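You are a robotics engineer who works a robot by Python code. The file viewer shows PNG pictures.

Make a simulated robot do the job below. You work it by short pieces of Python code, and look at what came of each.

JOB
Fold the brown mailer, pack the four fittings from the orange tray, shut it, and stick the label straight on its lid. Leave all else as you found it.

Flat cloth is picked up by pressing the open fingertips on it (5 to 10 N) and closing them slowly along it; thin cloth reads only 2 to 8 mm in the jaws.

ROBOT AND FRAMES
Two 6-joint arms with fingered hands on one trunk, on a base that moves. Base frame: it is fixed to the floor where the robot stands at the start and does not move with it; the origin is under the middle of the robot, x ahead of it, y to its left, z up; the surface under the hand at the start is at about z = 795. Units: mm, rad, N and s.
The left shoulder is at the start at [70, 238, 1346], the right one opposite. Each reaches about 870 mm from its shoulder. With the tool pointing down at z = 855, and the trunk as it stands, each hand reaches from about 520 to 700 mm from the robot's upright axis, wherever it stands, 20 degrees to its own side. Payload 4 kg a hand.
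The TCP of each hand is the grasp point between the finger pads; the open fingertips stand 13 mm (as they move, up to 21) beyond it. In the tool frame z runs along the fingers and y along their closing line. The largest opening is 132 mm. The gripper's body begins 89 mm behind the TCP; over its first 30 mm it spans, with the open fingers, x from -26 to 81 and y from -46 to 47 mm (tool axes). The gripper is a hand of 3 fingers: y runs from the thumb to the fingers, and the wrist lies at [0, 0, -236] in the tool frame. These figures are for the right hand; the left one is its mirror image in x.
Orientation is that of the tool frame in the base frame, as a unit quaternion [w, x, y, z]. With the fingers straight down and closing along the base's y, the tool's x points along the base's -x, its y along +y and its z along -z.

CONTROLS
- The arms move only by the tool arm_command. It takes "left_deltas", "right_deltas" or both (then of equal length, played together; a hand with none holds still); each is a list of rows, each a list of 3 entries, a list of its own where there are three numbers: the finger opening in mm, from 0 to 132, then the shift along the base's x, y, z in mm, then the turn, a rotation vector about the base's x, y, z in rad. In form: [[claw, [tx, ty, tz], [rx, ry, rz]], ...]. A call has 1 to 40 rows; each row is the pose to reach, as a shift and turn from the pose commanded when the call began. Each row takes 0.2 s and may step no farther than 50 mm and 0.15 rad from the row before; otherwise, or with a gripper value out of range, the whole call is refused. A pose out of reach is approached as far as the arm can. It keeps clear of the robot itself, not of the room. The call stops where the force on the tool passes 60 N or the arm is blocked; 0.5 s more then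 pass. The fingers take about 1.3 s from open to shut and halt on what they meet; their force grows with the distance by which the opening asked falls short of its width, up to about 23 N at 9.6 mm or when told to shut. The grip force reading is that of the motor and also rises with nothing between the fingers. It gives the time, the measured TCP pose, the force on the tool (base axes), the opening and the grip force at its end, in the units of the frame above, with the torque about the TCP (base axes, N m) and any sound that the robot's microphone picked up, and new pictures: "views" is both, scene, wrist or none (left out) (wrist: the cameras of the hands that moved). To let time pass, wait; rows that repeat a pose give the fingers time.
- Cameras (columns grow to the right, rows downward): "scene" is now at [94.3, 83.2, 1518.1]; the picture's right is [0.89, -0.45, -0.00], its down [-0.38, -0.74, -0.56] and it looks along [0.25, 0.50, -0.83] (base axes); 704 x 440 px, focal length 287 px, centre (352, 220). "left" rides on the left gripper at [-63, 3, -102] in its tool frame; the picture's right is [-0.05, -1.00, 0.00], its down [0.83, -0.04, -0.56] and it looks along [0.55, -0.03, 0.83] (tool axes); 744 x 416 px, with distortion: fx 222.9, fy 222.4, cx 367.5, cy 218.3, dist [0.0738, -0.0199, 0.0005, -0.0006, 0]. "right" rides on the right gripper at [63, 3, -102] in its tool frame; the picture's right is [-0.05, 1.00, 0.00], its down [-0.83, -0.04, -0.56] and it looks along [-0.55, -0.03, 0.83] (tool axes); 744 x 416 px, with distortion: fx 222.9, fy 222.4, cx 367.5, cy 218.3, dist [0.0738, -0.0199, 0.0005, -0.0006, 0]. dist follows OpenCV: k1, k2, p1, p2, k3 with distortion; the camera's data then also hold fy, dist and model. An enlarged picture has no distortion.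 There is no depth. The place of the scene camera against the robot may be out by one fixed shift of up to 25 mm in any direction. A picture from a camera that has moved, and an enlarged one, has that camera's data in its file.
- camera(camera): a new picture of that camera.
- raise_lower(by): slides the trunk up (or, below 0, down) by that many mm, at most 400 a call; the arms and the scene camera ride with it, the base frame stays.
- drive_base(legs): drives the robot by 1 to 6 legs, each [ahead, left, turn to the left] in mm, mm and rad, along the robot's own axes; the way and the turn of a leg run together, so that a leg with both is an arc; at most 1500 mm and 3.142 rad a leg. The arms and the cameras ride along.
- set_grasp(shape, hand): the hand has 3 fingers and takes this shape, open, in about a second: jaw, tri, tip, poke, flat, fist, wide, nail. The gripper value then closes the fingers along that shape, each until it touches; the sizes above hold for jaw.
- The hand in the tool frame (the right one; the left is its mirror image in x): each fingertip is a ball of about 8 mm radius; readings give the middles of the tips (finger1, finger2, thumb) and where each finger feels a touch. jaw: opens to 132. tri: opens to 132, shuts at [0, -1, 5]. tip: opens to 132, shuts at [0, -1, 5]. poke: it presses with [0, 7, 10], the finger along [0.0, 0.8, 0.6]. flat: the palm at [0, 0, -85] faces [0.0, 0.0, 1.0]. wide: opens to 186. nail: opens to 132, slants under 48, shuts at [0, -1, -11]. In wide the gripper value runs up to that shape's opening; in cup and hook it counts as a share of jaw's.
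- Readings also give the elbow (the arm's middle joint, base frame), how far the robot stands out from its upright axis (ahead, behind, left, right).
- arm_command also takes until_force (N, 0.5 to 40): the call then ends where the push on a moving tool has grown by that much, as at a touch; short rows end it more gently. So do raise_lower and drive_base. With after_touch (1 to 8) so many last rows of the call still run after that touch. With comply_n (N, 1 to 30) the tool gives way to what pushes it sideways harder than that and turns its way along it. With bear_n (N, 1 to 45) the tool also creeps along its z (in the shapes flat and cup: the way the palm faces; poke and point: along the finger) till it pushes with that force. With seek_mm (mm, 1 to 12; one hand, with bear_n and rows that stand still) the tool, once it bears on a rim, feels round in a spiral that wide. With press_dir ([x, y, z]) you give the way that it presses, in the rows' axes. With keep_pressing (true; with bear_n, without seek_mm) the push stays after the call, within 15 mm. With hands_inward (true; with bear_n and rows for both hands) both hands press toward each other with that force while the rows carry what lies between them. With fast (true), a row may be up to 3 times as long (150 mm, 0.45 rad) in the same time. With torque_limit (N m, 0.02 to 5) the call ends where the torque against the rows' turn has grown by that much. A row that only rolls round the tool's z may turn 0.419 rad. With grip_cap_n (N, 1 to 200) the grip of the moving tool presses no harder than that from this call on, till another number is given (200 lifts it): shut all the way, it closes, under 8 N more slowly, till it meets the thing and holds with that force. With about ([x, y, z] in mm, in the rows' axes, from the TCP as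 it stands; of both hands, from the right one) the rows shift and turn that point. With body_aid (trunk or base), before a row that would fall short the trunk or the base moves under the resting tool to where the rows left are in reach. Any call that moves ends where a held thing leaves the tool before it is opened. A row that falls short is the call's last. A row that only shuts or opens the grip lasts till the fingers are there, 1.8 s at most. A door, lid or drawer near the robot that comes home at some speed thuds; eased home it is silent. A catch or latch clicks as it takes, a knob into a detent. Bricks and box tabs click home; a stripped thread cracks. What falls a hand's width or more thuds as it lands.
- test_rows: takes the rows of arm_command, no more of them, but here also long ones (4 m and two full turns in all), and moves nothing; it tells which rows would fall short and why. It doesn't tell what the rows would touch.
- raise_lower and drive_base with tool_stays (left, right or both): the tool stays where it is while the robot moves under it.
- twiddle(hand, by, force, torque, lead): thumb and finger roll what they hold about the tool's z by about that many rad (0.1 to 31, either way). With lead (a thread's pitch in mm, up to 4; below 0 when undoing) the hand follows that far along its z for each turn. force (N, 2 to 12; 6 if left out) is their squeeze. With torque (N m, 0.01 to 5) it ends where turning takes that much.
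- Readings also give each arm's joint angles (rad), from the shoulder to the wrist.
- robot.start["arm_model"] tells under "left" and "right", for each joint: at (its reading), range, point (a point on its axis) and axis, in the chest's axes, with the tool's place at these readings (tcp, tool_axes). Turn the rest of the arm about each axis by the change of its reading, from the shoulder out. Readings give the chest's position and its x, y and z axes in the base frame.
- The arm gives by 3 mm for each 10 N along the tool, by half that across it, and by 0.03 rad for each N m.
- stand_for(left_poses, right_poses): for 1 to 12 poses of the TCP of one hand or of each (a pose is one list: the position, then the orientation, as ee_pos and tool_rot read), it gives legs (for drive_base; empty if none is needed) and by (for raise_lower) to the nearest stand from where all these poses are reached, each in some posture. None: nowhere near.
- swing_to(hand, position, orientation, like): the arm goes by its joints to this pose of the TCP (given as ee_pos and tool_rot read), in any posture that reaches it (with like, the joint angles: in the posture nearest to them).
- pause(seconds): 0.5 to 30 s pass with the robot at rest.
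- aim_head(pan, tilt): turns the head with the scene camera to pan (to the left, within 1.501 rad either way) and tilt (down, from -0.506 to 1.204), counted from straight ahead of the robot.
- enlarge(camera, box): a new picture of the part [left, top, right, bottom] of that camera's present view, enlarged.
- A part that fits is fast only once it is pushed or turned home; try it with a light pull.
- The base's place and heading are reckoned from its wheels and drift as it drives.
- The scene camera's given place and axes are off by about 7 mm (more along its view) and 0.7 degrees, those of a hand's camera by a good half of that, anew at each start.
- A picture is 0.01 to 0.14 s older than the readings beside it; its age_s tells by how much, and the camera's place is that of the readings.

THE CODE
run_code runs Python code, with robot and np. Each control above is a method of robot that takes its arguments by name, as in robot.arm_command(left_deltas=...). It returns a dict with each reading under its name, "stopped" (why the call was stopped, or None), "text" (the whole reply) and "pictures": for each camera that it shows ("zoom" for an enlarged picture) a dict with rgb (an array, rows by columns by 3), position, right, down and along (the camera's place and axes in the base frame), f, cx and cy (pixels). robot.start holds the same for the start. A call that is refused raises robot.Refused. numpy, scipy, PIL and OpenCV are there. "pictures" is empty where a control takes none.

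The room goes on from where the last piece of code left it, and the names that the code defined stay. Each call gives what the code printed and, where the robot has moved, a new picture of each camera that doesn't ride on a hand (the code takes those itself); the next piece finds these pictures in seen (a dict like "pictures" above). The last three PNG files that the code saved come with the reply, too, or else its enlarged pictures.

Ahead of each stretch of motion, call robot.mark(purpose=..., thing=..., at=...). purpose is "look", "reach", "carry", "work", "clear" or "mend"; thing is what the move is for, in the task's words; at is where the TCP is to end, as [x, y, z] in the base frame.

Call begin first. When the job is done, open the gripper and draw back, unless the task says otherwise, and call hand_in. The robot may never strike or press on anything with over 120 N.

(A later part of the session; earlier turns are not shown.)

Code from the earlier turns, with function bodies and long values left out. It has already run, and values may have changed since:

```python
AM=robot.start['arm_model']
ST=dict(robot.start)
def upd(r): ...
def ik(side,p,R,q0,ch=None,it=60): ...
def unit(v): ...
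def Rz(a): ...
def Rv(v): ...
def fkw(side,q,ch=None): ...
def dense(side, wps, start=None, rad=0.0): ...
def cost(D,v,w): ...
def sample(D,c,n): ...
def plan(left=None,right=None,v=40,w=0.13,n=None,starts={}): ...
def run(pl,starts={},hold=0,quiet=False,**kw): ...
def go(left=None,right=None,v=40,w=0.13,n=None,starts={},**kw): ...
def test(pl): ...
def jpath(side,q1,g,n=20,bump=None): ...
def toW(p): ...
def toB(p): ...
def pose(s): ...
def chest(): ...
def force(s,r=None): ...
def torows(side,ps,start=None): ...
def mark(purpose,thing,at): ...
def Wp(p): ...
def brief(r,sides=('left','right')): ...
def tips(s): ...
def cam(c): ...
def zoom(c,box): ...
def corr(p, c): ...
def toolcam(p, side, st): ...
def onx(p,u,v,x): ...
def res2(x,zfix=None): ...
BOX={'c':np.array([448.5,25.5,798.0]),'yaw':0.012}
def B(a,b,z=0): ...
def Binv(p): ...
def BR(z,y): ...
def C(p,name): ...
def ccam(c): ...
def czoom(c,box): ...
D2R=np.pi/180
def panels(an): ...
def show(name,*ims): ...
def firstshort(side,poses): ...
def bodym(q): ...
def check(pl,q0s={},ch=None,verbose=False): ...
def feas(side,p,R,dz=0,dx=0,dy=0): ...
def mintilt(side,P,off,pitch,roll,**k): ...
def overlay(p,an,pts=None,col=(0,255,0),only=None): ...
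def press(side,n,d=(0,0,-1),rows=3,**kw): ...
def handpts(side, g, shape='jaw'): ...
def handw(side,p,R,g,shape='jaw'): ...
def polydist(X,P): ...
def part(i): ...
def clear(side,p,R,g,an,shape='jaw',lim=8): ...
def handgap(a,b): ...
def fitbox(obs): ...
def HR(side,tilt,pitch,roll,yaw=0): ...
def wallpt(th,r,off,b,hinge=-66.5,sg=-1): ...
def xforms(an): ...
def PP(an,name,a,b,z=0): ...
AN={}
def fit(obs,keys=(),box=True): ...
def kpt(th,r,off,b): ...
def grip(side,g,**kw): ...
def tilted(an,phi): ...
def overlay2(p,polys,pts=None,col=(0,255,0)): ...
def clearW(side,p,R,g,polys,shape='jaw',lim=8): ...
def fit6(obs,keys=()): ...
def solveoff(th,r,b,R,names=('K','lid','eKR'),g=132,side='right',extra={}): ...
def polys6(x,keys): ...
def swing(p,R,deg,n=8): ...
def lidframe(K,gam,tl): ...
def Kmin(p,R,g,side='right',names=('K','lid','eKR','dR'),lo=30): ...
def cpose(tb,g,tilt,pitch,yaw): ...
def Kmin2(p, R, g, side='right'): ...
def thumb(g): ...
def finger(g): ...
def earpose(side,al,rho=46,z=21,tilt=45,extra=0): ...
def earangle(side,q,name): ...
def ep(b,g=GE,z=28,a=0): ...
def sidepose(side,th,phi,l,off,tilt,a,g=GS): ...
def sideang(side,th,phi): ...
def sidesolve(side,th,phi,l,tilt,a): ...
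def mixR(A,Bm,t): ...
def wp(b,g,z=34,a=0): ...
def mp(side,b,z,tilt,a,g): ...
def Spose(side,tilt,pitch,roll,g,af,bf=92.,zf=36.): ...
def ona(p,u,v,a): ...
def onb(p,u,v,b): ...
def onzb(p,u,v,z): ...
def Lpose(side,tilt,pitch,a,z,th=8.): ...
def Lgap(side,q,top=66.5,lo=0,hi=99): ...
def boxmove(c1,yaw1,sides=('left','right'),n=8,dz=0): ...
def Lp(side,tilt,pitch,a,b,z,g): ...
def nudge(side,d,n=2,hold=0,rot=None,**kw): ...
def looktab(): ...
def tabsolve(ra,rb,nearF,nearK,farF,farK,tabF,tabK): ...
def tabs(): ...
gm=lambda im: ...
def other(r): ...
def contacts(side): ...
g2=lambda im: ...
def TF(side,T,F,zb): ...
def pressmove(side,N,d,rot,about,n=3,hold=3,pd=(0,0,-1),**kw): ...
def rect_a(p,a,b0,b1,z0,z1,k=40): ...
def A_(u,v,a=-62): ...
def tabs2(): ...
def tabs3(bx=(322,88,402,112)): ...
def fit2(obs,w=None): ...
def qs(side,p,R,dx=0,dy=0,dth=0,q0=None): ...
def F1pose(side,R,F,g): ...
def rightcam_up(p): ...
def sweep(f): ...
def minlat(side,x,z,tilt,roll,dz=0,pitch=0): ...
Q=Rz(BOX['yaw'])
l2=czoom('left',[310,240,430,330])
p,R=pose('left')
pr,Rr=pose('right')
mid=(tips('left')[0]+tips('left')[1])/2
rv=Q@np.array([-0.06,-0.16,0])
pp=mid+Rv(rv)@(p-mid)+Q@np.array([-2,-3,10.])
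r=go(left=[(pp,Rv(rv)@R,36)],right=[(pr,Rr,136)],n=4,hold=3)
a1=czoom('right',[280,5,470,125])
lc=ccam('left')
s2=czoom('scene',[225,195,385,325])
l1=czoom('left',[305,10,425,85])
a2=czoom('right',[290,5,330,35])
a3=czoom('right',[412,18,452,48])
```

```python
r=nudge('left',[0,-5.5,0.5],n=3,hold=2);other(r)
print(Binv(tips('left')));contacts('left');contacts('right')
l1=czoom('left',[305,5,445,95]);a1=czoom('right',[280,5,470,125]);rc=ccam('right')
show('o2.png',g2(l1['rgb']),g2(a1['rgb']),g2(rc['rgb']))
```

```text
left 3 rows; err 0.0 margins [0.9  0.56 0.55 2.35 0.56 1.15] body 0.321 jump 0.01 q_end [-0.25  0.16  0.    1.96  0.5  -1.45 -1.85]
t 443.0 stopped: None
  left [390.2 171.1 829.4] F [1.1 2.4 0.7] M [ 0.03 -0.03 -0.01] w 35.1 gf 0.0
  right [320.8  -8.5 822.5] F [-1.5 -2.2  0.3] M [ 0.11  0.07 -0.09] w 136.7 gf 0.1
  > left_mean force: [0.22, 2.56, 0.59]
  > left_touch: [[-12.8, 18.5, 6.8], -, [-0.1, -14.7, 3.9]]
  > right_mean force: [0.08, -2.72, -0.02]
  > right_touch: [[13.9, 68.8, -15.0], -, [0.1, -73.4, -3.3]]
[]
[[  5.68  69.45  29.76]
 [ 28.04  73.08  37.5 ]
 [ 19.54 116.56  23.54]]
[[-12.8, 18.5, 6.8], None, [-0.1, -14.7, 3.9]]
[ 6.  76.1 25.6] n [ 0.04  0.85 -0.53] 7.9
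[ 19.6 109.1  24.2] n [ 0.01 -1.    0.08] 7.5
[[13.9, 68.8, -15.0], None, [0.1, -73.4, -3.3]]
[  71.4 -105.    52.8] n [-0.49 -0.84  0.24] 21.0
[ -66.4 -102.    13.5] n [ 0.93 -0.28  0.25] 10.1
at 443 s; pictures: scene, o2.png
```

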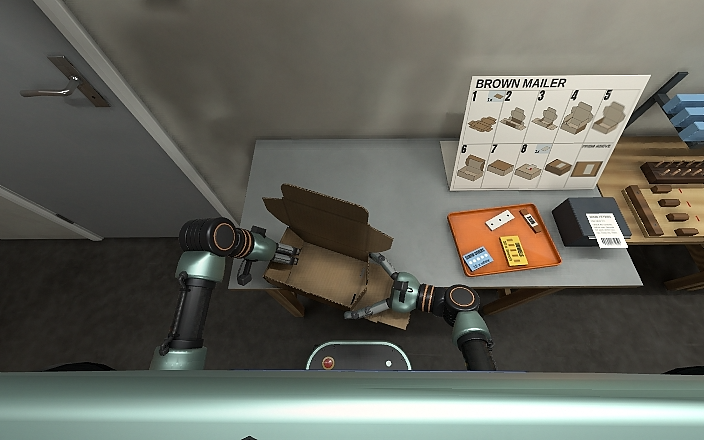

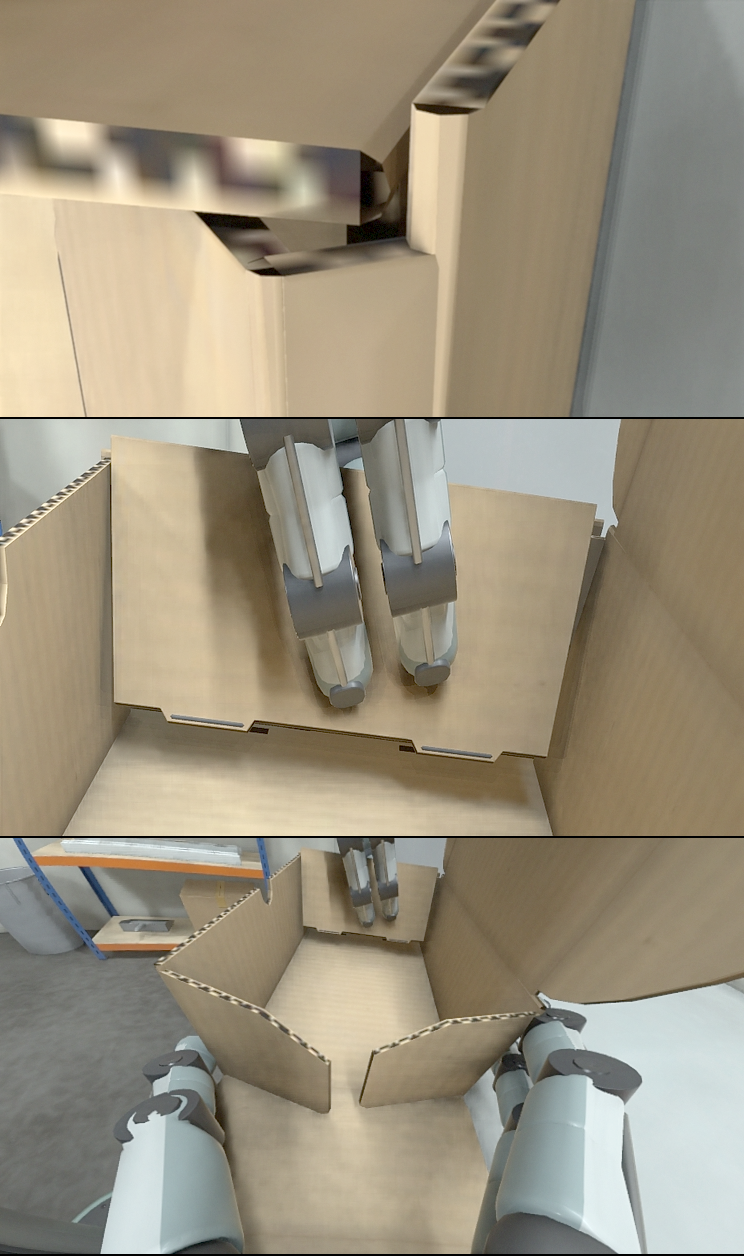

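```python
p,R=pose('left');T0=Binv(p+R@thumb(36));print(T0,(Q.T@R)[:,2])
R1=Rv(Q@np.array([0.09,0,0]))@R
def tp(f,g,dz):
    R_=mixR(R,R1,f);p_=B(T0[0],T0[1]-0.3*f,T0[2]+dz)-R_@thumb(g);return (p_,R_,g)
P6=[tp(0.3,27,-1.0),tp(0.6,19,-2),tp(0.85,12,-2.5),tp(1,7,-2.5)]
for p_,R_,g in P6: print(Binv(p_+R_@(finger(g)-[12,0,0])).round(1),Binv(p_+R_@(finger(g)+[12,0,0])).round(1),qs('left',p_,R_)[2])
mark('work','left side wall: pinch shut',P6[-1][0])
r=go(left=P6,n=8,hold=3,grip_cap_n=10);other(r)
print(Binv(tips('left')));contacts('left');contacts('right')
l1=czoom('left',[305,5,445,95]);a1=czoom('right',[280,5,470,125])
show('o2.png',g2(l1['rgb']),g2(a1['rgb']))
```

```text
[ 20.77 120.83  20.79] [ 0.32 -0.26 -0.91]
[ 6.3 77.8 24.9] [29.  77.8 32.9] 0.499
[ 6.9 85.4 21.2] [29.6 85.2 29.1] 0.489
[ 7.5 92.2 18.7] [30.1 91.8 26.6] 0.482
[ 7.8 97.  17.5] [30.5 96.6 25.4] 0.479
left 8 rows; err 0.0 margins [0.9  0.53 0.56 2.38 0.57 1.12] body 0.293 jump 0.02 q_end [-0.25  0.13  0.    1.95  0.39 -1.42 -1.88]
t 445.7 stopped: None
  left [394.9 182.2 824.8] F [-0.7 -0.1  2.6] M [ 0.    0.   -0.03] w 13.7 gf 9.5
  right [320.9  -8.1 822.6] F [-0.4 -0.6  0.8] M [-0.01  0.04  0.02] w 134.6 gf 0.1
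  > left_mean force: [-0.36, 0.4, 2.99]
  > left_touch: [[-12.3, 5.9, 2.9], [11.4, 6.1, 2.6], [0.1, -3.9, 3.1]]
  > right_mean force: [-0.39, -1.41, 0.68]
  > right_touch: [[14.8, 67.5, -15.2], -, [-1.0, -73.0, -2.0]]
[]
[[  7.48  96.31  21.24]
 [ 30.15  94.56  28.71]
 [ 20.5  117.97  23.42]]
[[-12.3, 5.9, 2.9], [11.4, 6.1, 2.6], [0.1, -3.9, 3.1]]
[  7.2 101.8  21. ] n [-0.06  1.   -0.04] 5.5
[ 29.4 101.1  29.1] n [-0.11  0.99  0.06] 6.6
[ 19.7 111.1  23.3] n [-0.11 -0.99 -0.02] 6.9
[[14.8, 67.5, -15.2], None, [-1.0, -73.0, -2.0]]
[  69.9 -104.3   53.8] n [-0.45 -0.86  0.25] 21.4
[ -65.8 -100.8   12.1] n [ 0.9  -0.37  0.21] 9.1
at 446 s; pictures: scene, o2.png
```

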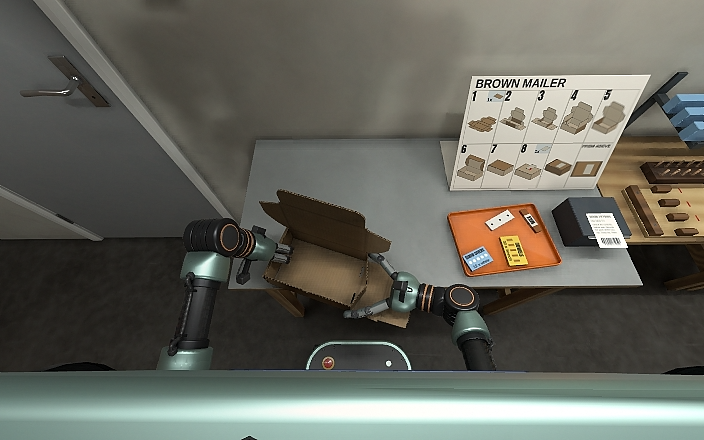

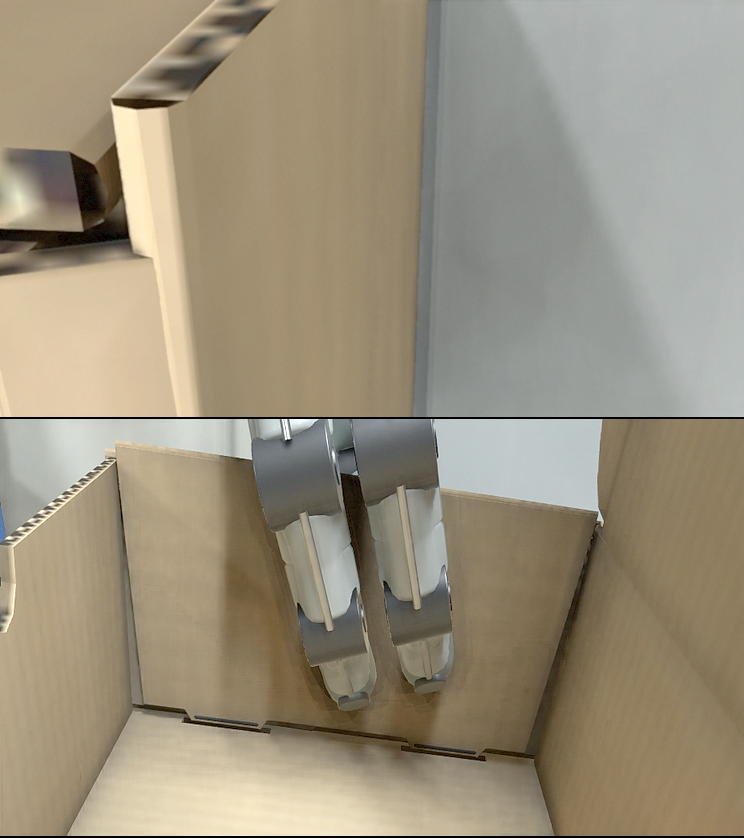

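```python
l1=czoom('left',[270,15,370,85]);a2=czoom('right',[290,5,330,35]);a3=czoom('right',[412,18,452,48])
show('o2.png',g2(l1['rgb']),g2(a2['rgb']),g2(a3['rgb']));print(Binv(l1['position']))
ra,rb=tabs3((312,80,402,112))
```

```text
[-75.46 123.95 106.08]
at 446 s; pictures: o2.png, o1.png
```

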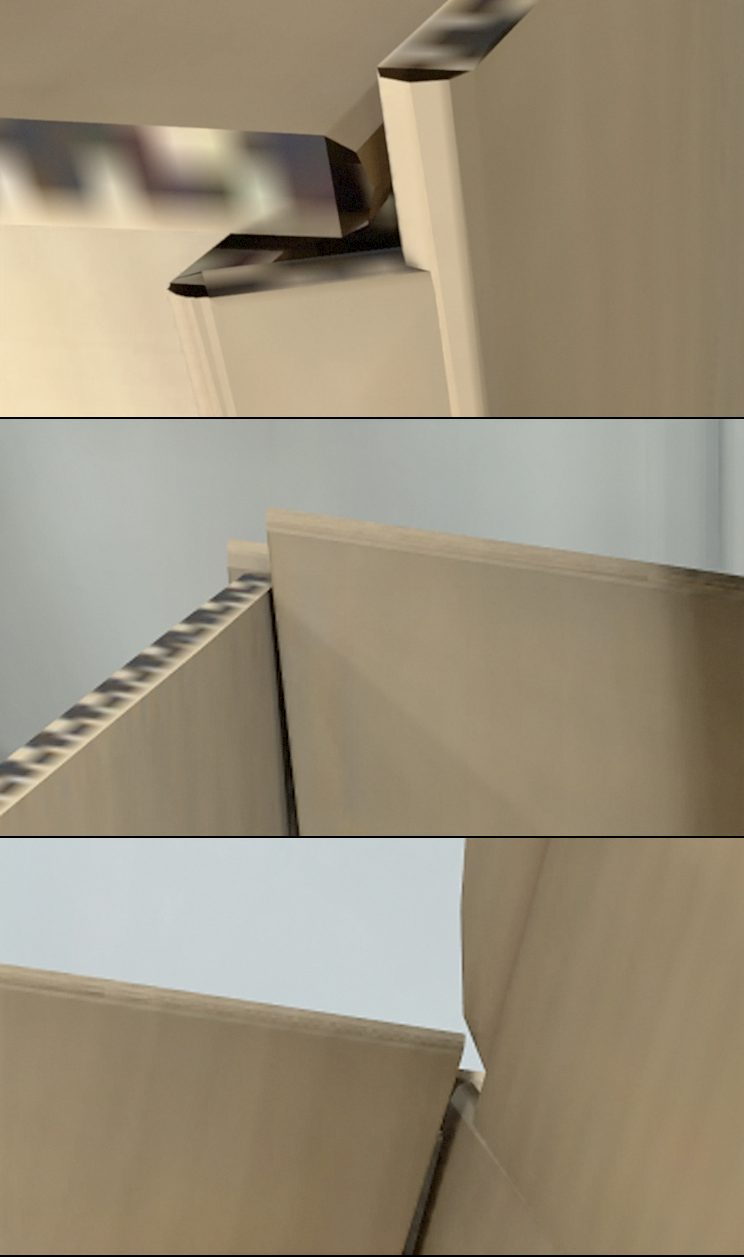

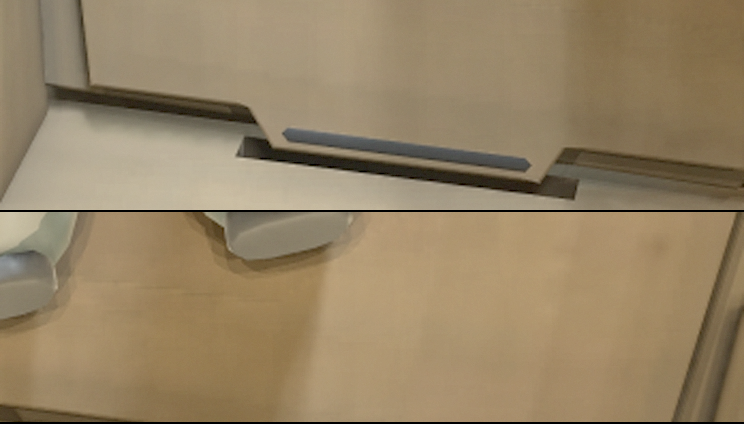

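```python
p,R=pose('left');pr,Rr=pose('right')
r=go(left=[(p,R,13)],right=[(pr+Q@np.array([-1.5,0,0]),Rr,141)],n=2,hold=4);other(r)
print(Binv(tips('left')));contacts('left');contacts('right')
l1=czoom('left',[270,5,370,85]);a2=czoom('right',[290,5,330,35]);a3=czoom('right',[412,18,452,48])
show('o2.png',g2(l1['rgb']),g2(a2['rgb']),g2(a3['rgb']))
def tabs4(u0=318,v0=86):
    ra=czoom('right',[u0-4,v0-4,u0+36,v0+18]);rb=czoom('right',[u0+58,v0+3,u0+98,v0+25])
    show('o1.png',g2(ra['rgb'][90:330]),g2(rb['rgb'][90:330]));return ra,rb
ra,rb=tabs4()
```

```text
left 2 rows; err 0.0 margins [0.9  0.54 0.56 2.47 0.57 1.12] body 0.294 jump 0.01 q_end [-0.25  0.13  0.    1.96  0.4  -1.44 -1.88]
right 2 rows; err 0.0 margins [0.75 0.3  0.97 1.52 0.83 2.48] body 0.062 jump 0.01 q_end [-0.4  -0.1   0.    1.55  1.35 -1.18 -0.53]
t 448.3 stopped: None
  left [395.7 183.3 824.4] F [0.5 1.6 2.2] M [ 0.02 -0.02 -0.03] w 13.6 gf 0.1
  right [319.4  -6.9 822.1] F [-1.9 -1.9 -0.3] M [0.03 0.06 0.1 ] w 142.1 gf 1.5
  > left_mean force: [0.04, 0.33, 1.92]
  > left_touch: [[-10.3, 6.3, 2.4], [12.0, 6.6, 3.2], [-0.5, -4.0, 3.8]]
  > right_mean force: [-0.52, -0.89, -0.27]
  > right_touch: [[13.7, 71.7, -15.6], -, [-0.5, -75.1, -0.4]]
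[]
[[  6.85  97.22  21.82]
 [ 30.62  95.91  28.28]
 [ 20.27 120.5   23.  ]]
[[-10.3, 6.3, 2.4], [12.0, 6.6, 3.2], [-0.5, -4.0, 3.8]]
[  9.3 102.8  21.8] n [ 0.41  0.91 -0.  ] 6.1
[ 30.6 101.8  28.4] n [-0.    1.    0.02] 5.9
[ 19.9 112.5  22.1] n [-0.05 -0.99 -0.12] 8.1
[[13.7, 71.7, -15.6], None, [-0.5, -75.1, -0.4]]
[  72.5 -104.1   52.9] n [-0.52 -0.83  0.22] 19.8
[-69.7 -98.7  11.5] n [ 0.98 -0.15  0.13] 8.7
at 448 s; pictures: scene, o2.png, o1.png
```

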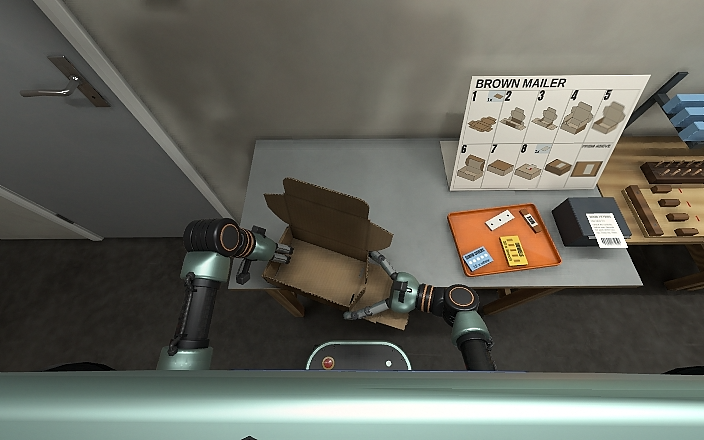

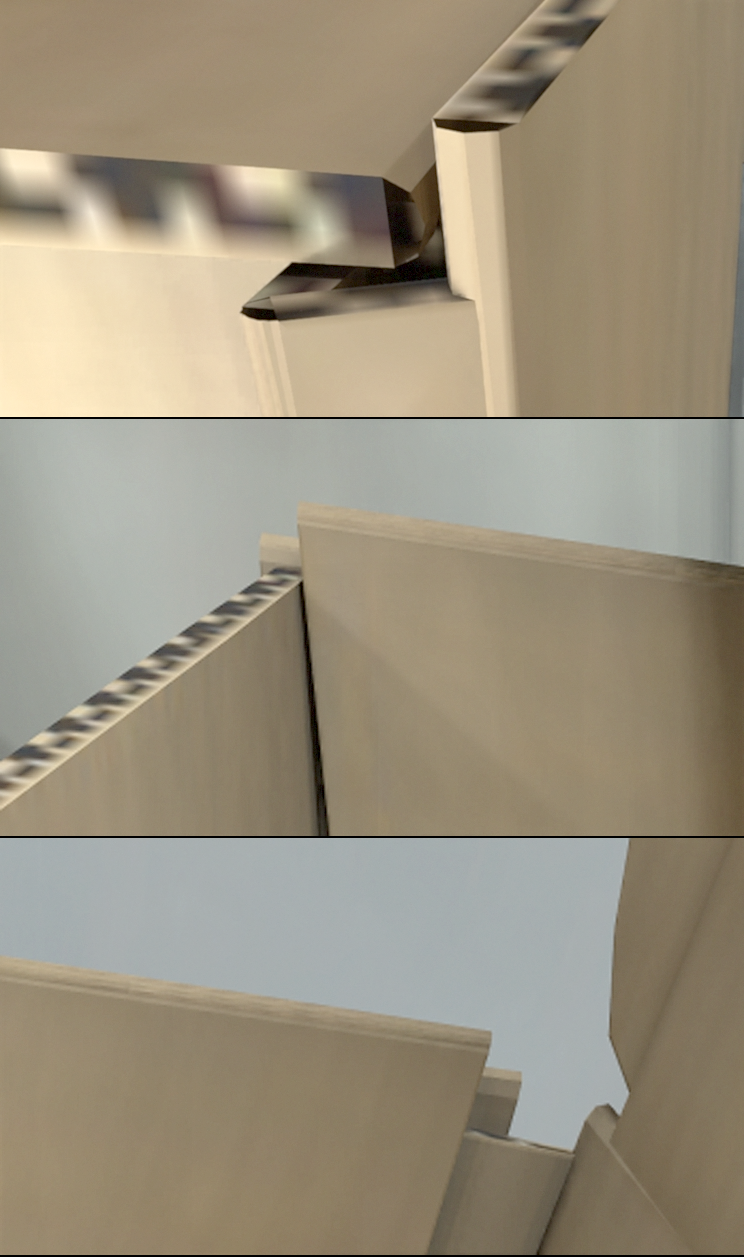

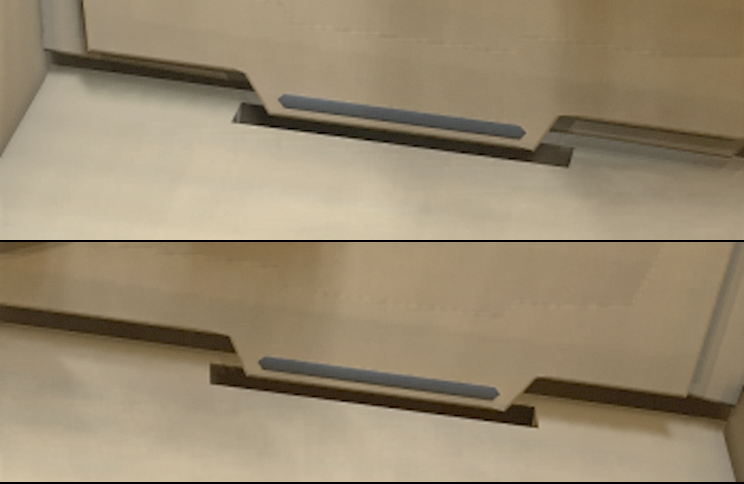

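```python
p,R=pose('left');pr,Rr=pose('right')
r=go(left=[(p+Q@np.array([0,-3.5,0.5]),R,20)],right=[(pr+Q@np.array([-0.5,0,0]),Rr,147)],n=2,hold=4);other(r)
print(Binv(tips('left')));contacts('left');contacts('right')
l1=czoom('left',[270,0,410,90]);a1=czoom('right',[280,5,470,125])
show('o2.png',g2(l1['rgb']),g2(a1['rgb']))
```

```text
left 2 rows; err 0.0 margins [0.9  0.52 0.55 2.47 0.57 1.12] body 0.283 jump 0.01 q_end [-0.25  0.12  0.    1.96  0.38 -1.44 -1.89]
right 2 rows; err 0.0 margins [0.75 0.3  0.97 1.52 0.83 2.48] body 0.06 jump 0.01 q_end [-0.4  -0.1   0.    1.55  1.34 -1.18 -0.53]
t 450.0 stopped: None
  left [393.7 179.8 824.4] F [-1.1  0.  -0.1] M [-0.    0.04 -0.01] w 20.4 gf 0.1
  right [318.9  -6.5 822. ] F [-0.3 -0.5 -0.2] M [ 0.01  0.02 -0.06] w 149.1 gf 1.0
  > left_mean force: [0.07, 0.51, 0.12]
  > left_touch: [[-12.0, 9.1, 2.6], [11.6, 8.0, 2.9], [-0.2, -4.8, 3.3]]
  > right_mean force: [0.0, -0.18, -0.01]
  > right_touch: [[14.5, 72.3, -17.6], -, [-0.5, -76.5, -2.6]]
[]
[[  6.8   88.14  20.61]
 [ 29.59  89.2   28.86]
 [ 19.26 117.27  22.65]]
[[-12.0, 9.1, 2.6], [11.6, 8.0, 2.9], [-0.2, -4.8, 3.3]]
[ 6.8 96.  21.5] n [-0.    0.99  0.12] 7.9
[29.2 96.5 28.8] n [-0.05  1.   -0.01] 7.4
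[ 19.2 109.3  22.5] n [-0.   -1.   -0.02] 8.0
[[14.5, 72.3, -17.6], None, [-0.5, -76.5, -2.6]]
[  72.4 -105.9   54.1] n [-0.55 -0.8   0.24] 21.0
[ -71.7 -100.3   11.7] n [ 1.   -0.03  0.06] 8.5
at 450 s; pictures: scene, o2.png
```

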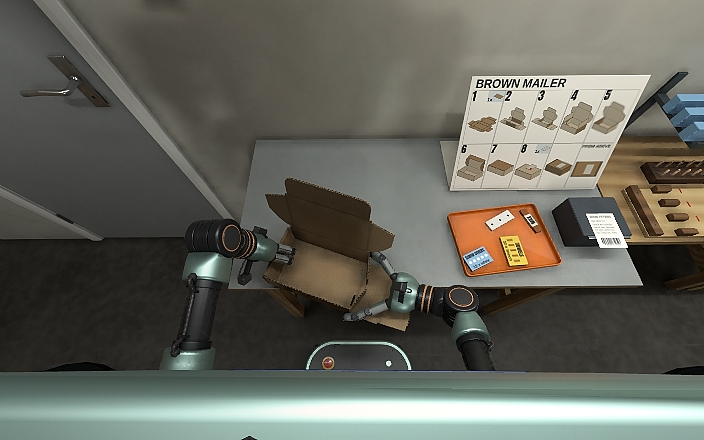

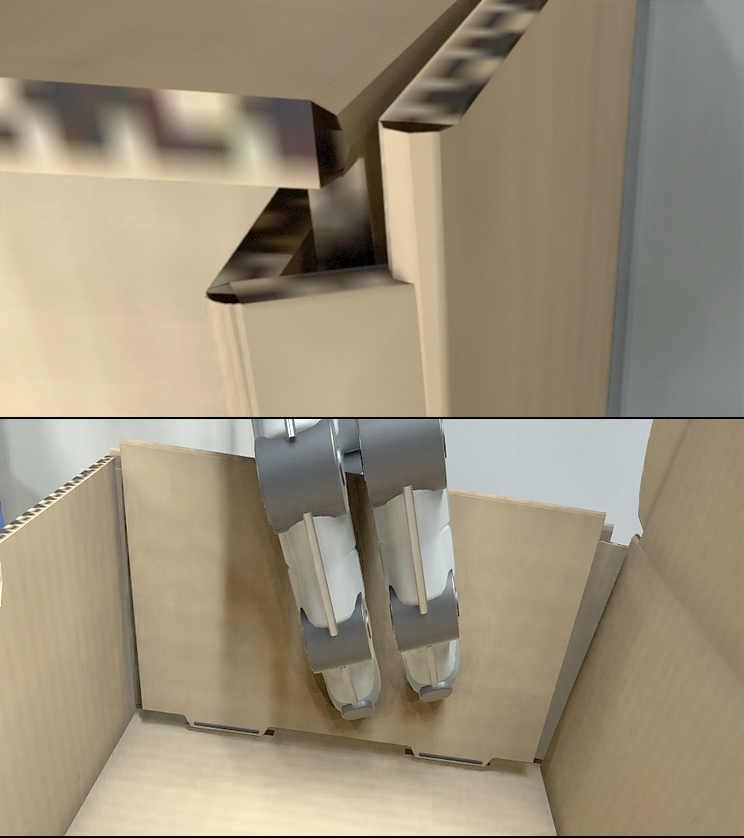

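```python
p,R=pose('left');pr,Rr=pose('right')
r=go(left=[(p+Q@np.array([0,3.5,-1.]),R,0)],n=3,hold=2,grip_cap_n=9);other(r)
r=go(right=[(pr+Q@np.array([-2.5,0,0]),Rr,141)],n=3,hold=2,grip_cap_n=6);other(r)
print(Binv(tips('left')));contacts('left');contacts('right')
l1=czoom('left',[270,0,410,90]);a1=czoom('right',[280,5,470,125])
show('o2.png',g2(l1['rgb']),g2(a1['rgb']));ra,rb=tabs4()
```

```text
left 3 rows; err 0.0 margins [0.9  0.53 0.55 2.47 0.57 1.12] body 0.287 jump 0.01 q_end [-0.25  0.14  0.    1.95  0.4  -1.43 -1.88]
t 451.5 stopped: None
  left [394.6 183.1 822.9] F [-0.   1.8  2.1] M [ 0.01 -0.02  0.02] w 12.4 gf 9.4
  right [319.   -6.7 822. ] F [-0.8 -1.   0. ] M [ 0.    0.01 -0.03] w 144.7 gf 0.7
  > left_mean force: [0.38, 1.03, 1.4]
  > left_touch: [[-11.3, 5.7, 2.3], [11.3, 6.3, 2.8], [0.1, -2.8, 4.4]]
  > right_mean force: [0.03, -0.96, 0.14]
  > right_touch: [[13.3, 74.8, -15.9], -, [-0.8, -73.5, -3.2]]
[]
right 3 rows; err 0.0 margins [0.74 0.3  0.97 1.51 0.83 2.47] body 0.058 jump 0.01 q_end [-0.41 -0.1   0.    1.55  1.35 -1.18 -0.54]
t 453.3 stopped: None
  left [394.2 183.1 822.9] F [0.6 0.8 2.7] M [-0.01  0.01 -0.03] w 11.5 gf 8.2
  right [317.2  -4.9 821.9] F [ 0.7 -2.8  0.1] M [ 0.05 -0.   -0.14] w 143.4 gf 2.9
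  > left_mean force: [0.24, 1.95, 2.44]
  > left_touch: [[-10.7, 6.0, 3.2], [12.4, 5.4, 2.7], [-0.2, -3.8, 3.7]]
  > right_mean force: [0.29, -2.52, 0.97]
  > right_touch: [[14.4, 73.7, -17.3], [-8.9, 68.1, -10.0], [-0.6, -73.2, -2.8]]
[]
[[  7.28  96.34  19.15]
 [ 29.15  96.38  26.63]
 [ 19.38 117.96  21.27]]
[[-10.7, 6.0, 3.2], [12.4, 5.4, 2.7], [-0.2, -3.8, 3.7]]
[  7.9 102.3  19.4] n [0.1  0.99 0.04] 6.0
[ 29.6 102.5  27.3] n [0.07 0.99 0.11] 6.1
[ 18.8 111.6  20.8] n [-0.1  -0.99 -0.08] 6.4
[[14.4, 73.7, -17.3], [-8.9, 68.1, -10.0], [-0.6, -73.2, -2.8]]
[  71.6 -104.7   54.3] n [-0.53 -0.82  0.22] 20.5
[  70.1 -103.8   29.3] n [-0.49 -0.81  0.31] 16.7
[-70.5 -99.3  11.9] n [ 0.89 -0.37  0.26] 8.5
at 453 s; pictures: scene, o2.png, o1.png
```

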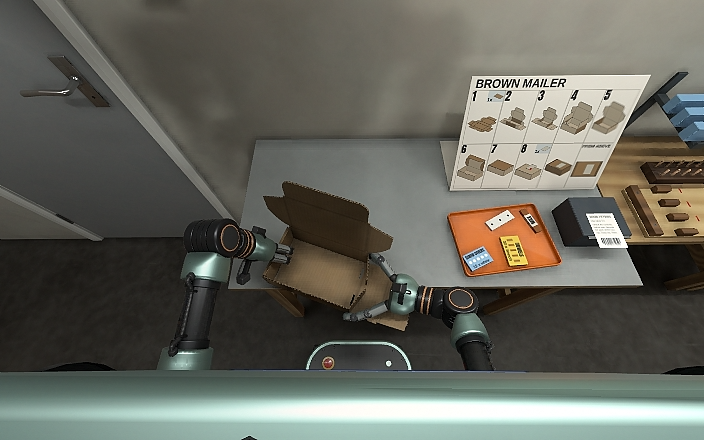

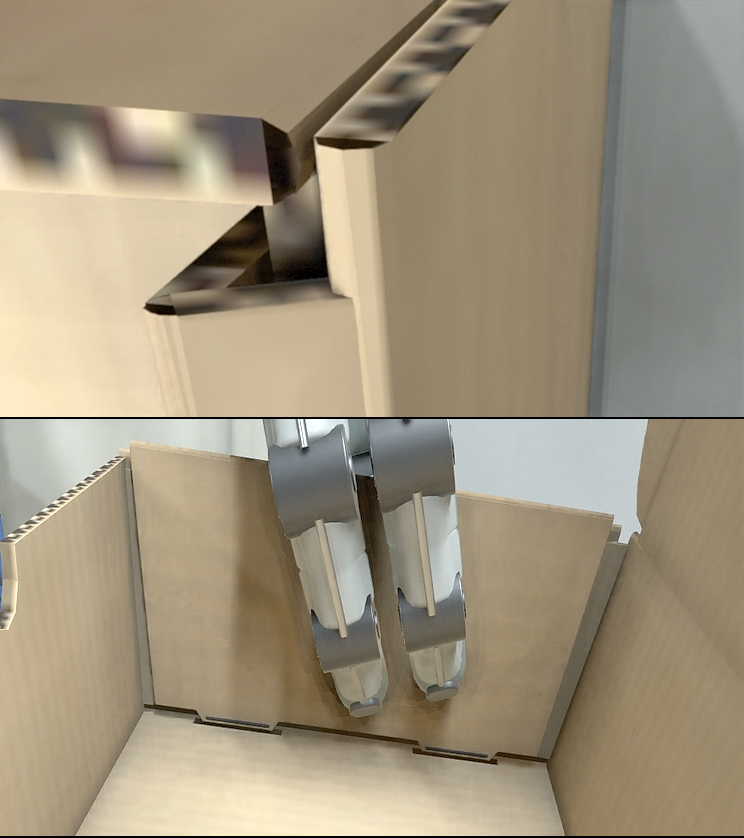

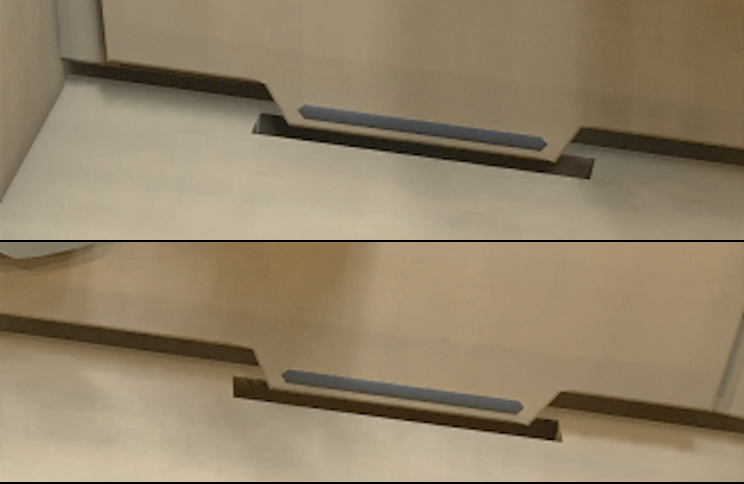

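```python
mark('work','left side wall tabs into slots',pose('left')[0]+[0,0,-5])
r=upd(robot.arm_command(left_deltas=[[0,[0,0,0],[0,0,0]]]*2,grip_cap_n=22));brief(r,['left'])
r=press('left',34,rows=5);other(r)
print(Binv(tips('left')));contacts('left')
l1=czoom('left',[270,0,410,90]);a1=czoom('right',[280,5,470,125])
show('o2.png',g2(l1['rgb']),g2(a1['rgb']));ra,rb=tabs4()
```

```text
t 454.3 stopped: None
  left [394.4 183.2 822.7] F [0.9 2.5 1.4] M [-0.01 -0.02  0.  ] w 10.8 gf 21.9
  > left_mean force: [0.55, 2.54, 2.4]
  > left_touch: [[-11.1, 6.4, 4.0], [12.2, 6.8, 2.6], [-0.1, -2.5, 3.2]]
  > right_mean force: [0.02, -2.54, 1.19]
  > right_touch: [[13.5, 72.8, -17.2], [-9.7, 66.0, -9.9], [-0.9, -73.6, -2.4]]
t 455.8 stopped: None
  left [395.9 183.7 820.1] F [-1.9  7.8 30.7] M [-0.05  0.02 -0.03] w 12.3 gf 22.3
  right [314.1  -6.9 824.1] F [ 0.3 -2.   0.3] M [ 0.04  0.01 -0.11] w 139.8 gf 0.6
  > left_mean force: [-2.79, 5.65, 23.99]
  > left_touch: [[-11.1, 8.2, 3.0], [11.8, 7.0, 3.0], [-0.6, -1.6, 1.5]]
  > right_mean force: [1.38, -1.53, 0.22]
  > right_touch: [[14.2, 72.0, -15.3], [-10.7, 66.1, -9.6], [-1.1, -71.7, -1.2]]
[]
[[  7.36  97.54  16.21]
 [ 30.23  96.5   24.66]
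 [ 19.6  116.2   19.99]]
[[-11.1, 8.2, 3.0], [11.8, 7.0, 3.0], [-0.6, -1.6, 1.5]]
[  8.7 101.3  16.8] n [0.34 0.93 0.15] 4.0
[ 30.3 101.9  24.5] n [ 0.02  1.   -0.03] 5.4
[ 18.9 110.9  20.2] n [-0.13 -0.99  0.05] 5.3
at 456 s; pictures: scene, o2.png, o1.png
```

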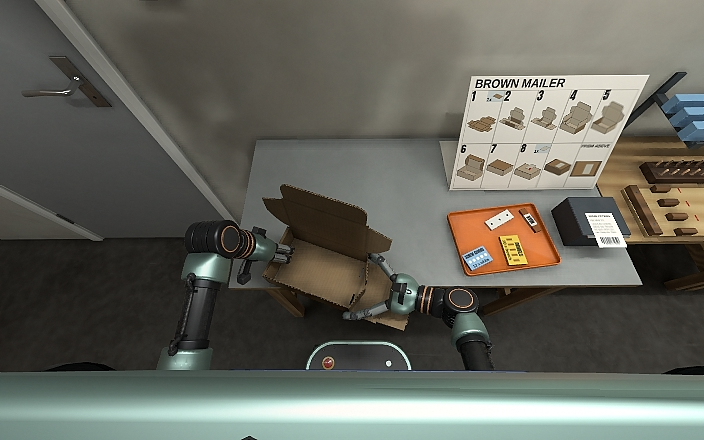

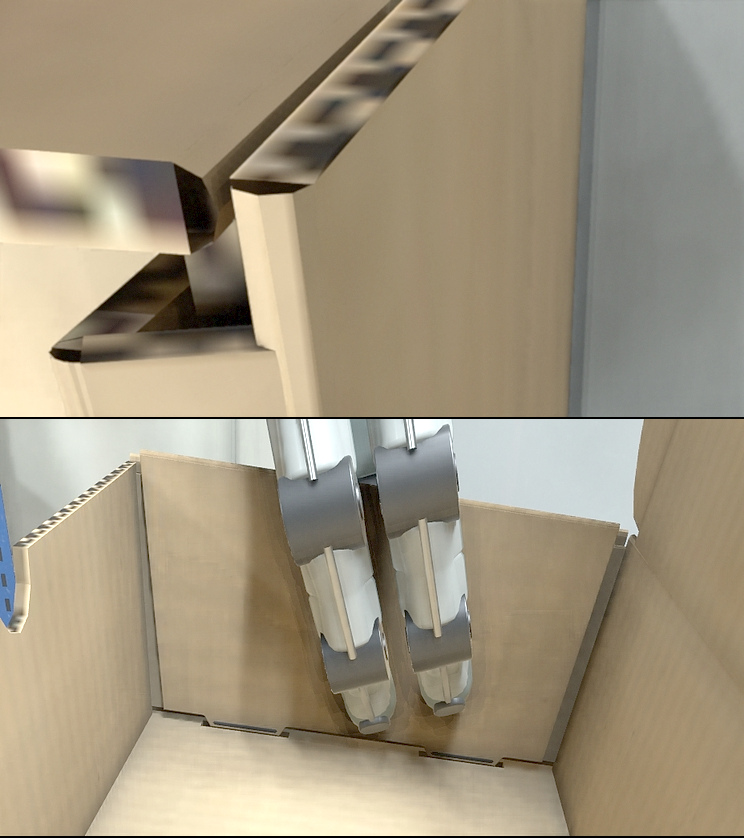

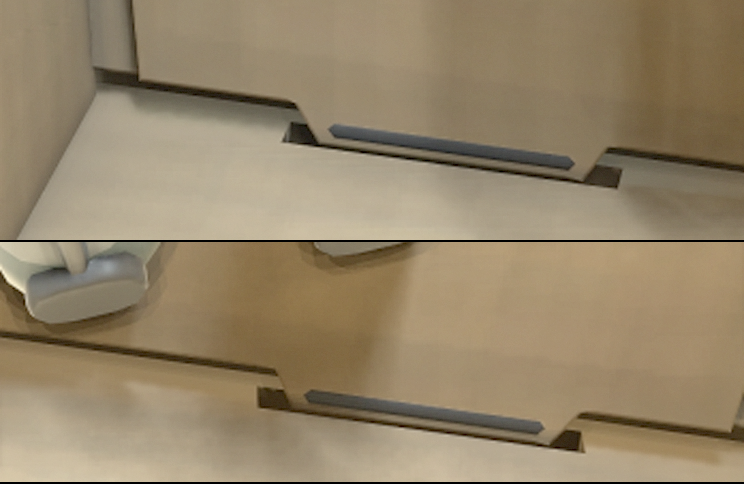

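```python
r=press('left',42,rows=5);other(r)
print(Binv(tips('left')));contacts('left')
l1=czoom('left',[250,10,390,100]);a1=czoom('right',[280,5,470,125])
show('o2.png',g2(l1['rgb']),g2(a1['rgb']));ra,rb=tabs4(320,88)
```

```text
t 457.0 stopped: None
  left [395.7 185.  817.5] F [-1.3 10.9 39.5] M [-0.2   0.07 -0.07] w 14.1 gf 21.8
  right [313.8  -6.9 824.4] F [ 2.  -2.7  0.1] M [ 0.06  0.06 -0.06] w 140.1 gf 0.6
  > left_mean force: [-3.92, 9.31, 37.73]
  > left_touch: [[-11.3, 8.5, 2.9], [11.5, 8.9, 3.5], [-0.2, -0.5, -0.3]]
  > right_mean force: [1.97, -1.42, 0.09]
  > right_touch: [[14.7, 72.3, -15.6], [-10.5, 67.3, -10.3], -]
[]
[[  7.23  96.37  13.89]
 [ 29.68  95.12  22.87]
 [ 18.55 116.01  20.21]]
[[-11.3, 8.5, 2.9], [11.5, 8.9, 3.5], [-0.2, -0.5, -0.3]]
[  7.9 102.2  14.2] n [0.12 0.99 0.05] 5.8
[ 29.4 101.1  21.7] n [-0.04  0.98 -0.19] 6.1
[ 18.  111.3  19.6] n [-0.12 -0.99 -0.12] 4.8
at 457 s; pictures: scene, o2.png, o1.png
```

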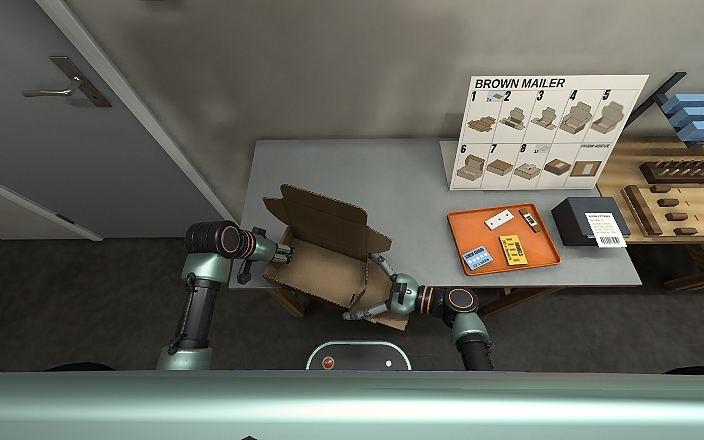

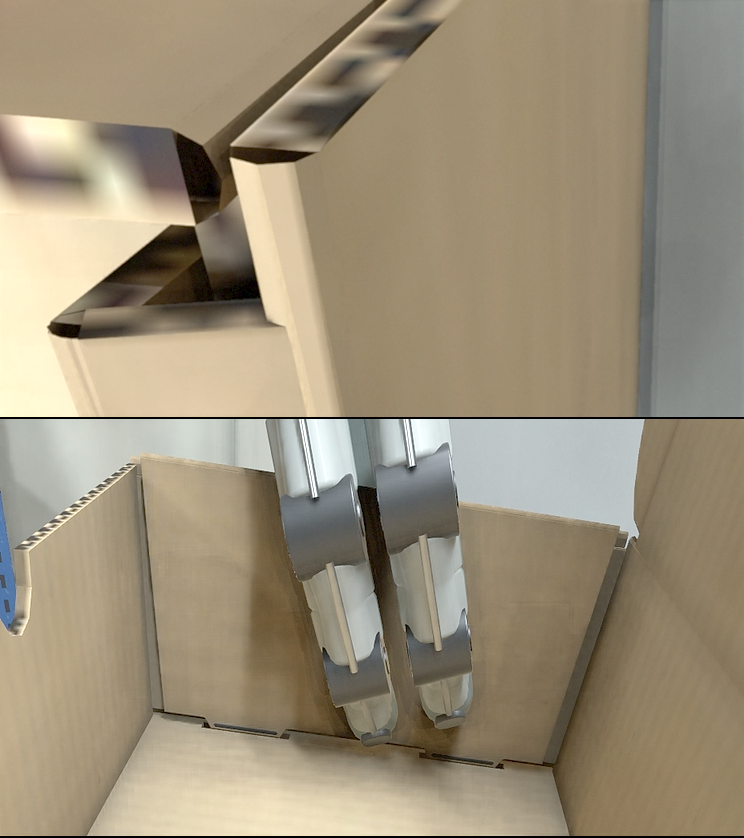

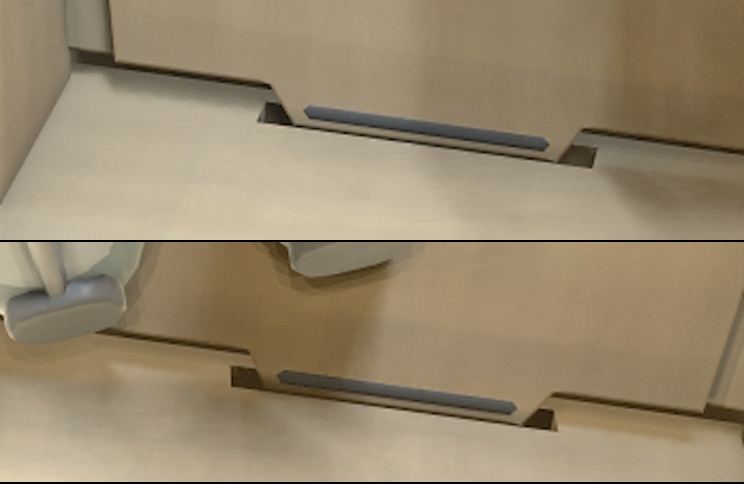

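```python
cp,cR=chest();pl,Rl=pose('left');print(np.array(AM['right']['range']).round(2).tolist(),cp,Binv(pl),(Q.T@Rl)[:,2])
BOX['c']=BOX['c']+Q@np.array([0,2.3,0])
def bestq(side,p,R,ch,seeds):
    best=(-9,None)
    for q0 in seeds:
        q,e,mg,_=ik(side,p,R,q0,ch,30)
        m=min(bodym(q),mg.min()) if e<1 else -1-e/100
        if m>best[0]: best=(m,q)
    return best
import itertools,time
t0=time.time();res=[]
qL=np.array(ST['left_joint angles']);qR=np.array(ST['right_joint angles'])
for dx,dz,dth in itertools.product((-120,-170,-220),(0,-80,-160),(0,-0.25)):
    # largest dy the left arm allows
    dyb=None;q=qL
    for dy in range(40,320,15):
        m,q_=bestq('left',pl,Rl,(cp+[dx,dy,dz],Rz(dth)@cR),[q])
        if m>0.03: dyb=dy;q=q_
        elif dyb is not None: break
    if dyb is None: continue
    out=[]
    for tilt,pitch in ((50,0),(65,0),(80,0),(65,-20)):
        R_=HR('right',tilt,pitch,0);p_=B(48,101,77)
        m,q_=bestq('right',p_,R_,(cp+[dx,dyb,dz],Rz(dth)@cR),[qR,[0.4,-0.1,0,0.8,1.3,-1.3,-0.3]]);out.append(round(float(m),2))
    print(dx,dz,dth,'dy',dyb,out)
print(time.time()-t0)
```

```text
[[-1.15, 2.97], [-0.4, 2.57], [0.0, 0.0], [0.03, 2.51], [-2.86, 2.86], [-2.01, 2.01], [-3.0, 3.0]] [  -1.56  -19.3  1345.6 ] [ 18.24 110.74  19.5 ] [ 0.34 -0.18 -0.92]
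-120 0 0 dy 70 [-1.08, -0.16, -0.09, -0.09]
-120 0 -0.25 dy 175 [-1.1, -0.14, -0.01, -0.03]
-120 -80 0 dy 70 [-1.61, -0.23, -0.15, -0.17]
-120 -80 -0.25 dy 175 [-1.62, -0.23, -0.14, -0.14]
-120 -160 0 dy 55 [-2.29, -1.62, -1.07, -1.1]
-120 -160 -0.25 dy 160 [-2.29, -1.57, -1.02, -1.16]
-170 0 0 dy 85 [-0.13, -0.05, 0.06, 0.06]
-170 0 -0.25 dy 205 [-0.07, -1.03, -1.28, -1.27]
-170 -80 0 dy 70 [-1.08, -0.15, -0.09, -0.06]
-170 -80 -0.25 dy 190 [-1.03, -0.1, -0.01, 0.01]
-170 -160 0 dy 70 [-1.45, -0.21, -0.15, -0.1]
-170 -160 -0.25 dy 190 [-1.38, -0.15, -0.09, -0.06]
-220 0 0 dy 115 [0.04, -1.02, -1.26, -1.25]
-220 0 -0.25 dy 220 [-1.31, -1.41, -1.58, -1.63]
-220 -80 0 dy 100 [-0.05, 0.0, 0.07, 0.11]
-220 -80 -0.25 dy 220 [0.01, -1.05, -1.23, -1.32]
-220 -160 0 dy 100 [-0.08, -0.03, 0.01, 0.05]
-220 -160 -0.25 dy 220 [-0.04, 0.02, 0.07, -1.04]
2.2830278873443604
at 457 s; pictures: none, as the robot has not moved
```

```python
def presser(side,tilt,a,b,z,g,pitch=0,roll=0):
    # lower finger's ball at (a,b,z); side = pressing hand
    s=1 if side=='right' else -1
    R=HR(side,tilt,pitch,roll);f=finger(g)+np.array([-12.*s,0,0])
    return (B(a,s*b,z)-R@f,R,g)
p_,R_,g=presser('right',70,42,102,74,70);print(Binv(p_),Binv(p_+R_@(finger(g)+[12,0,0])),Binv(p_+R_@(finger(g)-[12,0,0])),Binv(p_+R_@thumb(g)))
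AN.update(F=89.5,K=85,oL=90,sL=75,iL=105)
mid=(tips('left')[0]+tips('left')[1])/2
for dt in (0,10,18):
    rv=Q@np.array([-dt*D2R,0,0]);pL=mid+Rv(rv)@(pl-mid);RL=Rv(rv)@Rl
    print('dt',dt,Binv(pL+RL@thumb(8)).round(0),clear('left',pL,RL,8,AN,'wide',6).get('table'))
    for dx,dz in itertools.product((-150,-190,-230),(0,-60,-120)):
        dyb=None;q=qL
        for dy in range(40,320,10):
            m,q_=bestq('left',pL,RL,(cp+[dx,dy,dz],cR),[q])
            if m>0.03: dyb=dy;q=q_
            elif dyb is not None: break
        if dyb is None: continue
        out=[]
        for tilt in (60,70,80):
            p_,R_,g=presser('right',tilt,42,102,74,70)
            m,q_=bestq('right',p_,R_,(cp+[dx,dyb,dz],cR),[qR,[0.4,-0.1,0,0.8,1.3,-1.3,-0.3]]);out.append(round(float(m),2))
        print('  ',dx,dz,'dy',dyb,out,q.round(2)[[0,1,3]],q_.round(2)[[0,1,3]])
```

```text
[ -1.   101.41  86.99] [ 42.   110.21  96.55] [ 42. 102.  74.] [-45.   105.45  85.52]
dt 0 [ 21. 120.  13.] None
   -150 0 dy 80 [-0.23, -0.17, -0.11] [ 0.22 -0.11  1.42] [ 0.24 -0.27  0.98]
   -150 -60 dy 70 [-1.47, -1.01, -0.18] [ 0.23 -0.1   1.59] [ 0.17 -0.34  1.25]
   -150 -120 dy 70 [-1.87, -1.4, -0.24] [ 0.28 -0.12  1.72] [ 0.14 -0.4   1.46]
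   -190 0 dy 90 [-0.17, -0.11, -0.05] [ 0.36 -0.12  1.22] [ 0.41 -0.23  0.74]
   -190 -60 dy 80 [-0.24, -0.18, -0.13] [ 0.36 -0.11  1.41] [ 0.32 -0.29  1.07]
   -190 -120 dy 80 [-1.3, -0.23, -0.17] [ 0.4  -0.13  1.55] [ 0.28 -0.33  1.3 ]
   -230 0 dy 130 [-0.02, 0.03, 0.1] [ 0.53 -0.18  0.95] [ 0.64 -0.15  0.38]
   -230 -60 dy 110 [-0.1, -0.05, -0.01] [ 0.5  -0.16  1.18] [ 0.47 -0.2   0.88]
   -230 -120 dy 110 [-0.13, -0.09, -0.05] [ 0.53 -0.18  1.33] [ 0.42 -0.23  1.14]
dt 10 [ 21. 119.   9.] (3.0, 'thtip')
   -150 0 dy 120 [-0.15, -0.09, -0.04] [ 0.26 -0.12  1.32] [ 0.21 -0.2   1.04]
   -150 -60 dy 110 [-0.23, -0.15, -0.1] [ 0.26 -0.11  1.51] [ 0.15 -0.26  1.31]
   -150 -120 dy 110 [-1.26, -0.21, -0.15] [ 0.3  -0.12  1.65] [ 0.13 -0.31  1.51]
   -190 0 dy 140 [-0.08, -0.02, 0.02] [ 0.41 -0.14  1.1 ] [ 0.37 -0.15  0.84]
   -190 -60 dy 130 [-0.13, -0.07, -0.03] [ 0.4  -0.14  1.31] [ 0.29 -0.19  1.14]
   -190 -120 dy 120 [-0.2, -0.13, -0.08] [ 0.42 -0.13  1.47] [ 0.27 -0.24  1.36]
   -230 0 dy 190 [0.08, 0.12, 0.18] [ 0.62 -0.21  0.74] [ 0.58 -0.05  0.52]
   -230 -60 dy 160 [-0.01, 0.03, 0.07] [ 0.55 -0.18  1.06] [ 0.44 -0.11  0.94]
   -230 -120 dy 150 [-0.05, -0.01, 0.02] [ 0.56 -0.18  1.24] [ 0.4  -0.15  1.19]
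dt 18 [ 21. 118.   5.] (-0.3, 'thtip')
   -150 0 dy 150 [-0.08, -0.02, 0.02] [ 0.3  -0.12  1.22] [ 0.2  -0.14  1.08]
   -150 -60 dy 140 [-0.15, -0.08, -0.03] [ 0.28 -0.11  1.43] [ 0.15 -0.19  1.34]
   -150 -120 dy 140 [-0.2, -0.12, -0.07] [ 0.31 -0.12  1.58] [ 0.13 -0.23  1.54]
   -190 0 dy 180 [0.01, 0.05, 0.09] [ 0.46 -0.16  0.97] [ 0.36 -0.07  0.87]
   -190 -60 dy 160 [-0.07, -0.01, 0.03] [ 0.43 -0.14  1.22] [ 0.28 -0.13  1.17]
   -190 -120 dy 160 [-0.1, -0.03, 0.01] [ 0.44 -0.15  1.38] [ 0.26 -0.15  1.39]
   -230 0 dy 260 [0.21, 0.25, 0.29] [ 0.89 -0.26  0.19] [0.58 0.06 0.51]
   -230 -60 dy 200 [0.07, 0.11, 0.15] [ 0.6  -0.19  0.92] [ 0.43 -0.04  0.96]
   -230 -120 dy 190 [0.04, 0.08, 0.11] [ 0.59 -0.19  1.13] [ 0.4  -0.07  1.21]
at 457 s; pictures: none, as the robot has not moved
```

```python
r=pressmove('left',40,[0,2.5,0],[0.05,0,0],B(18,108,20),n=3,hold=3)
print(Binv(tips('left')));contacts('left')
l1=czoom('left',[250,10,390,100]);a1=czoom('right',[280,5,470,125])
show('o2.png',g2(l1['rgb']),g2(a1['rgb']));ra,rb=tabs4(320,88)
```

```text
t 458.5 stopped: None
  left [396.8 184.8 814.5] F [-3.   5.9 39.2] M [-0.31  0.15 -0.05] w 14.6 gf 21.9
  right [313.9  -7.2 823.8] F [ 0.4 -1.9  1. ] M [ 0.05  0.09 -0.05] w 140.0 gf 0.8
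  > left_mean force: [-3.31, 5.03, 37.87]
  > left_touch: [[-12.9, 9.2, 4.2], [12.1, 9.7, 4.4], [-0.3, -0.9, -1.2]]
  > right_mean force: [1.28, -0.72, -0.21]
  > right_touch: [[14.1, 72.5, -16.9], [-9.2, 66.3, -9.4], [-0.6, -71.9, -1.8]]
[]
[[  8.45  94.53  10.24]
 [ 30.9   92.93  19.18]
 [ 19.72 113.9   17.45]]
[[-12.9, 9.2, 4.2], [12.1, 9.7, 4.4], [-0.3, -0.9, -1.2]]
[ 8.  99.5  9.1] n [-0.09  0.97 -0.22] 5.1
[31.4 98.  17.8] n [ 0.1   0.96 -0.27] 5.3
[ 18.8 109.7  17.4] n [-0.21 -0.98 -0.01] 4.3
at 459 s; pictures: scene, o2.png, o1.png
```

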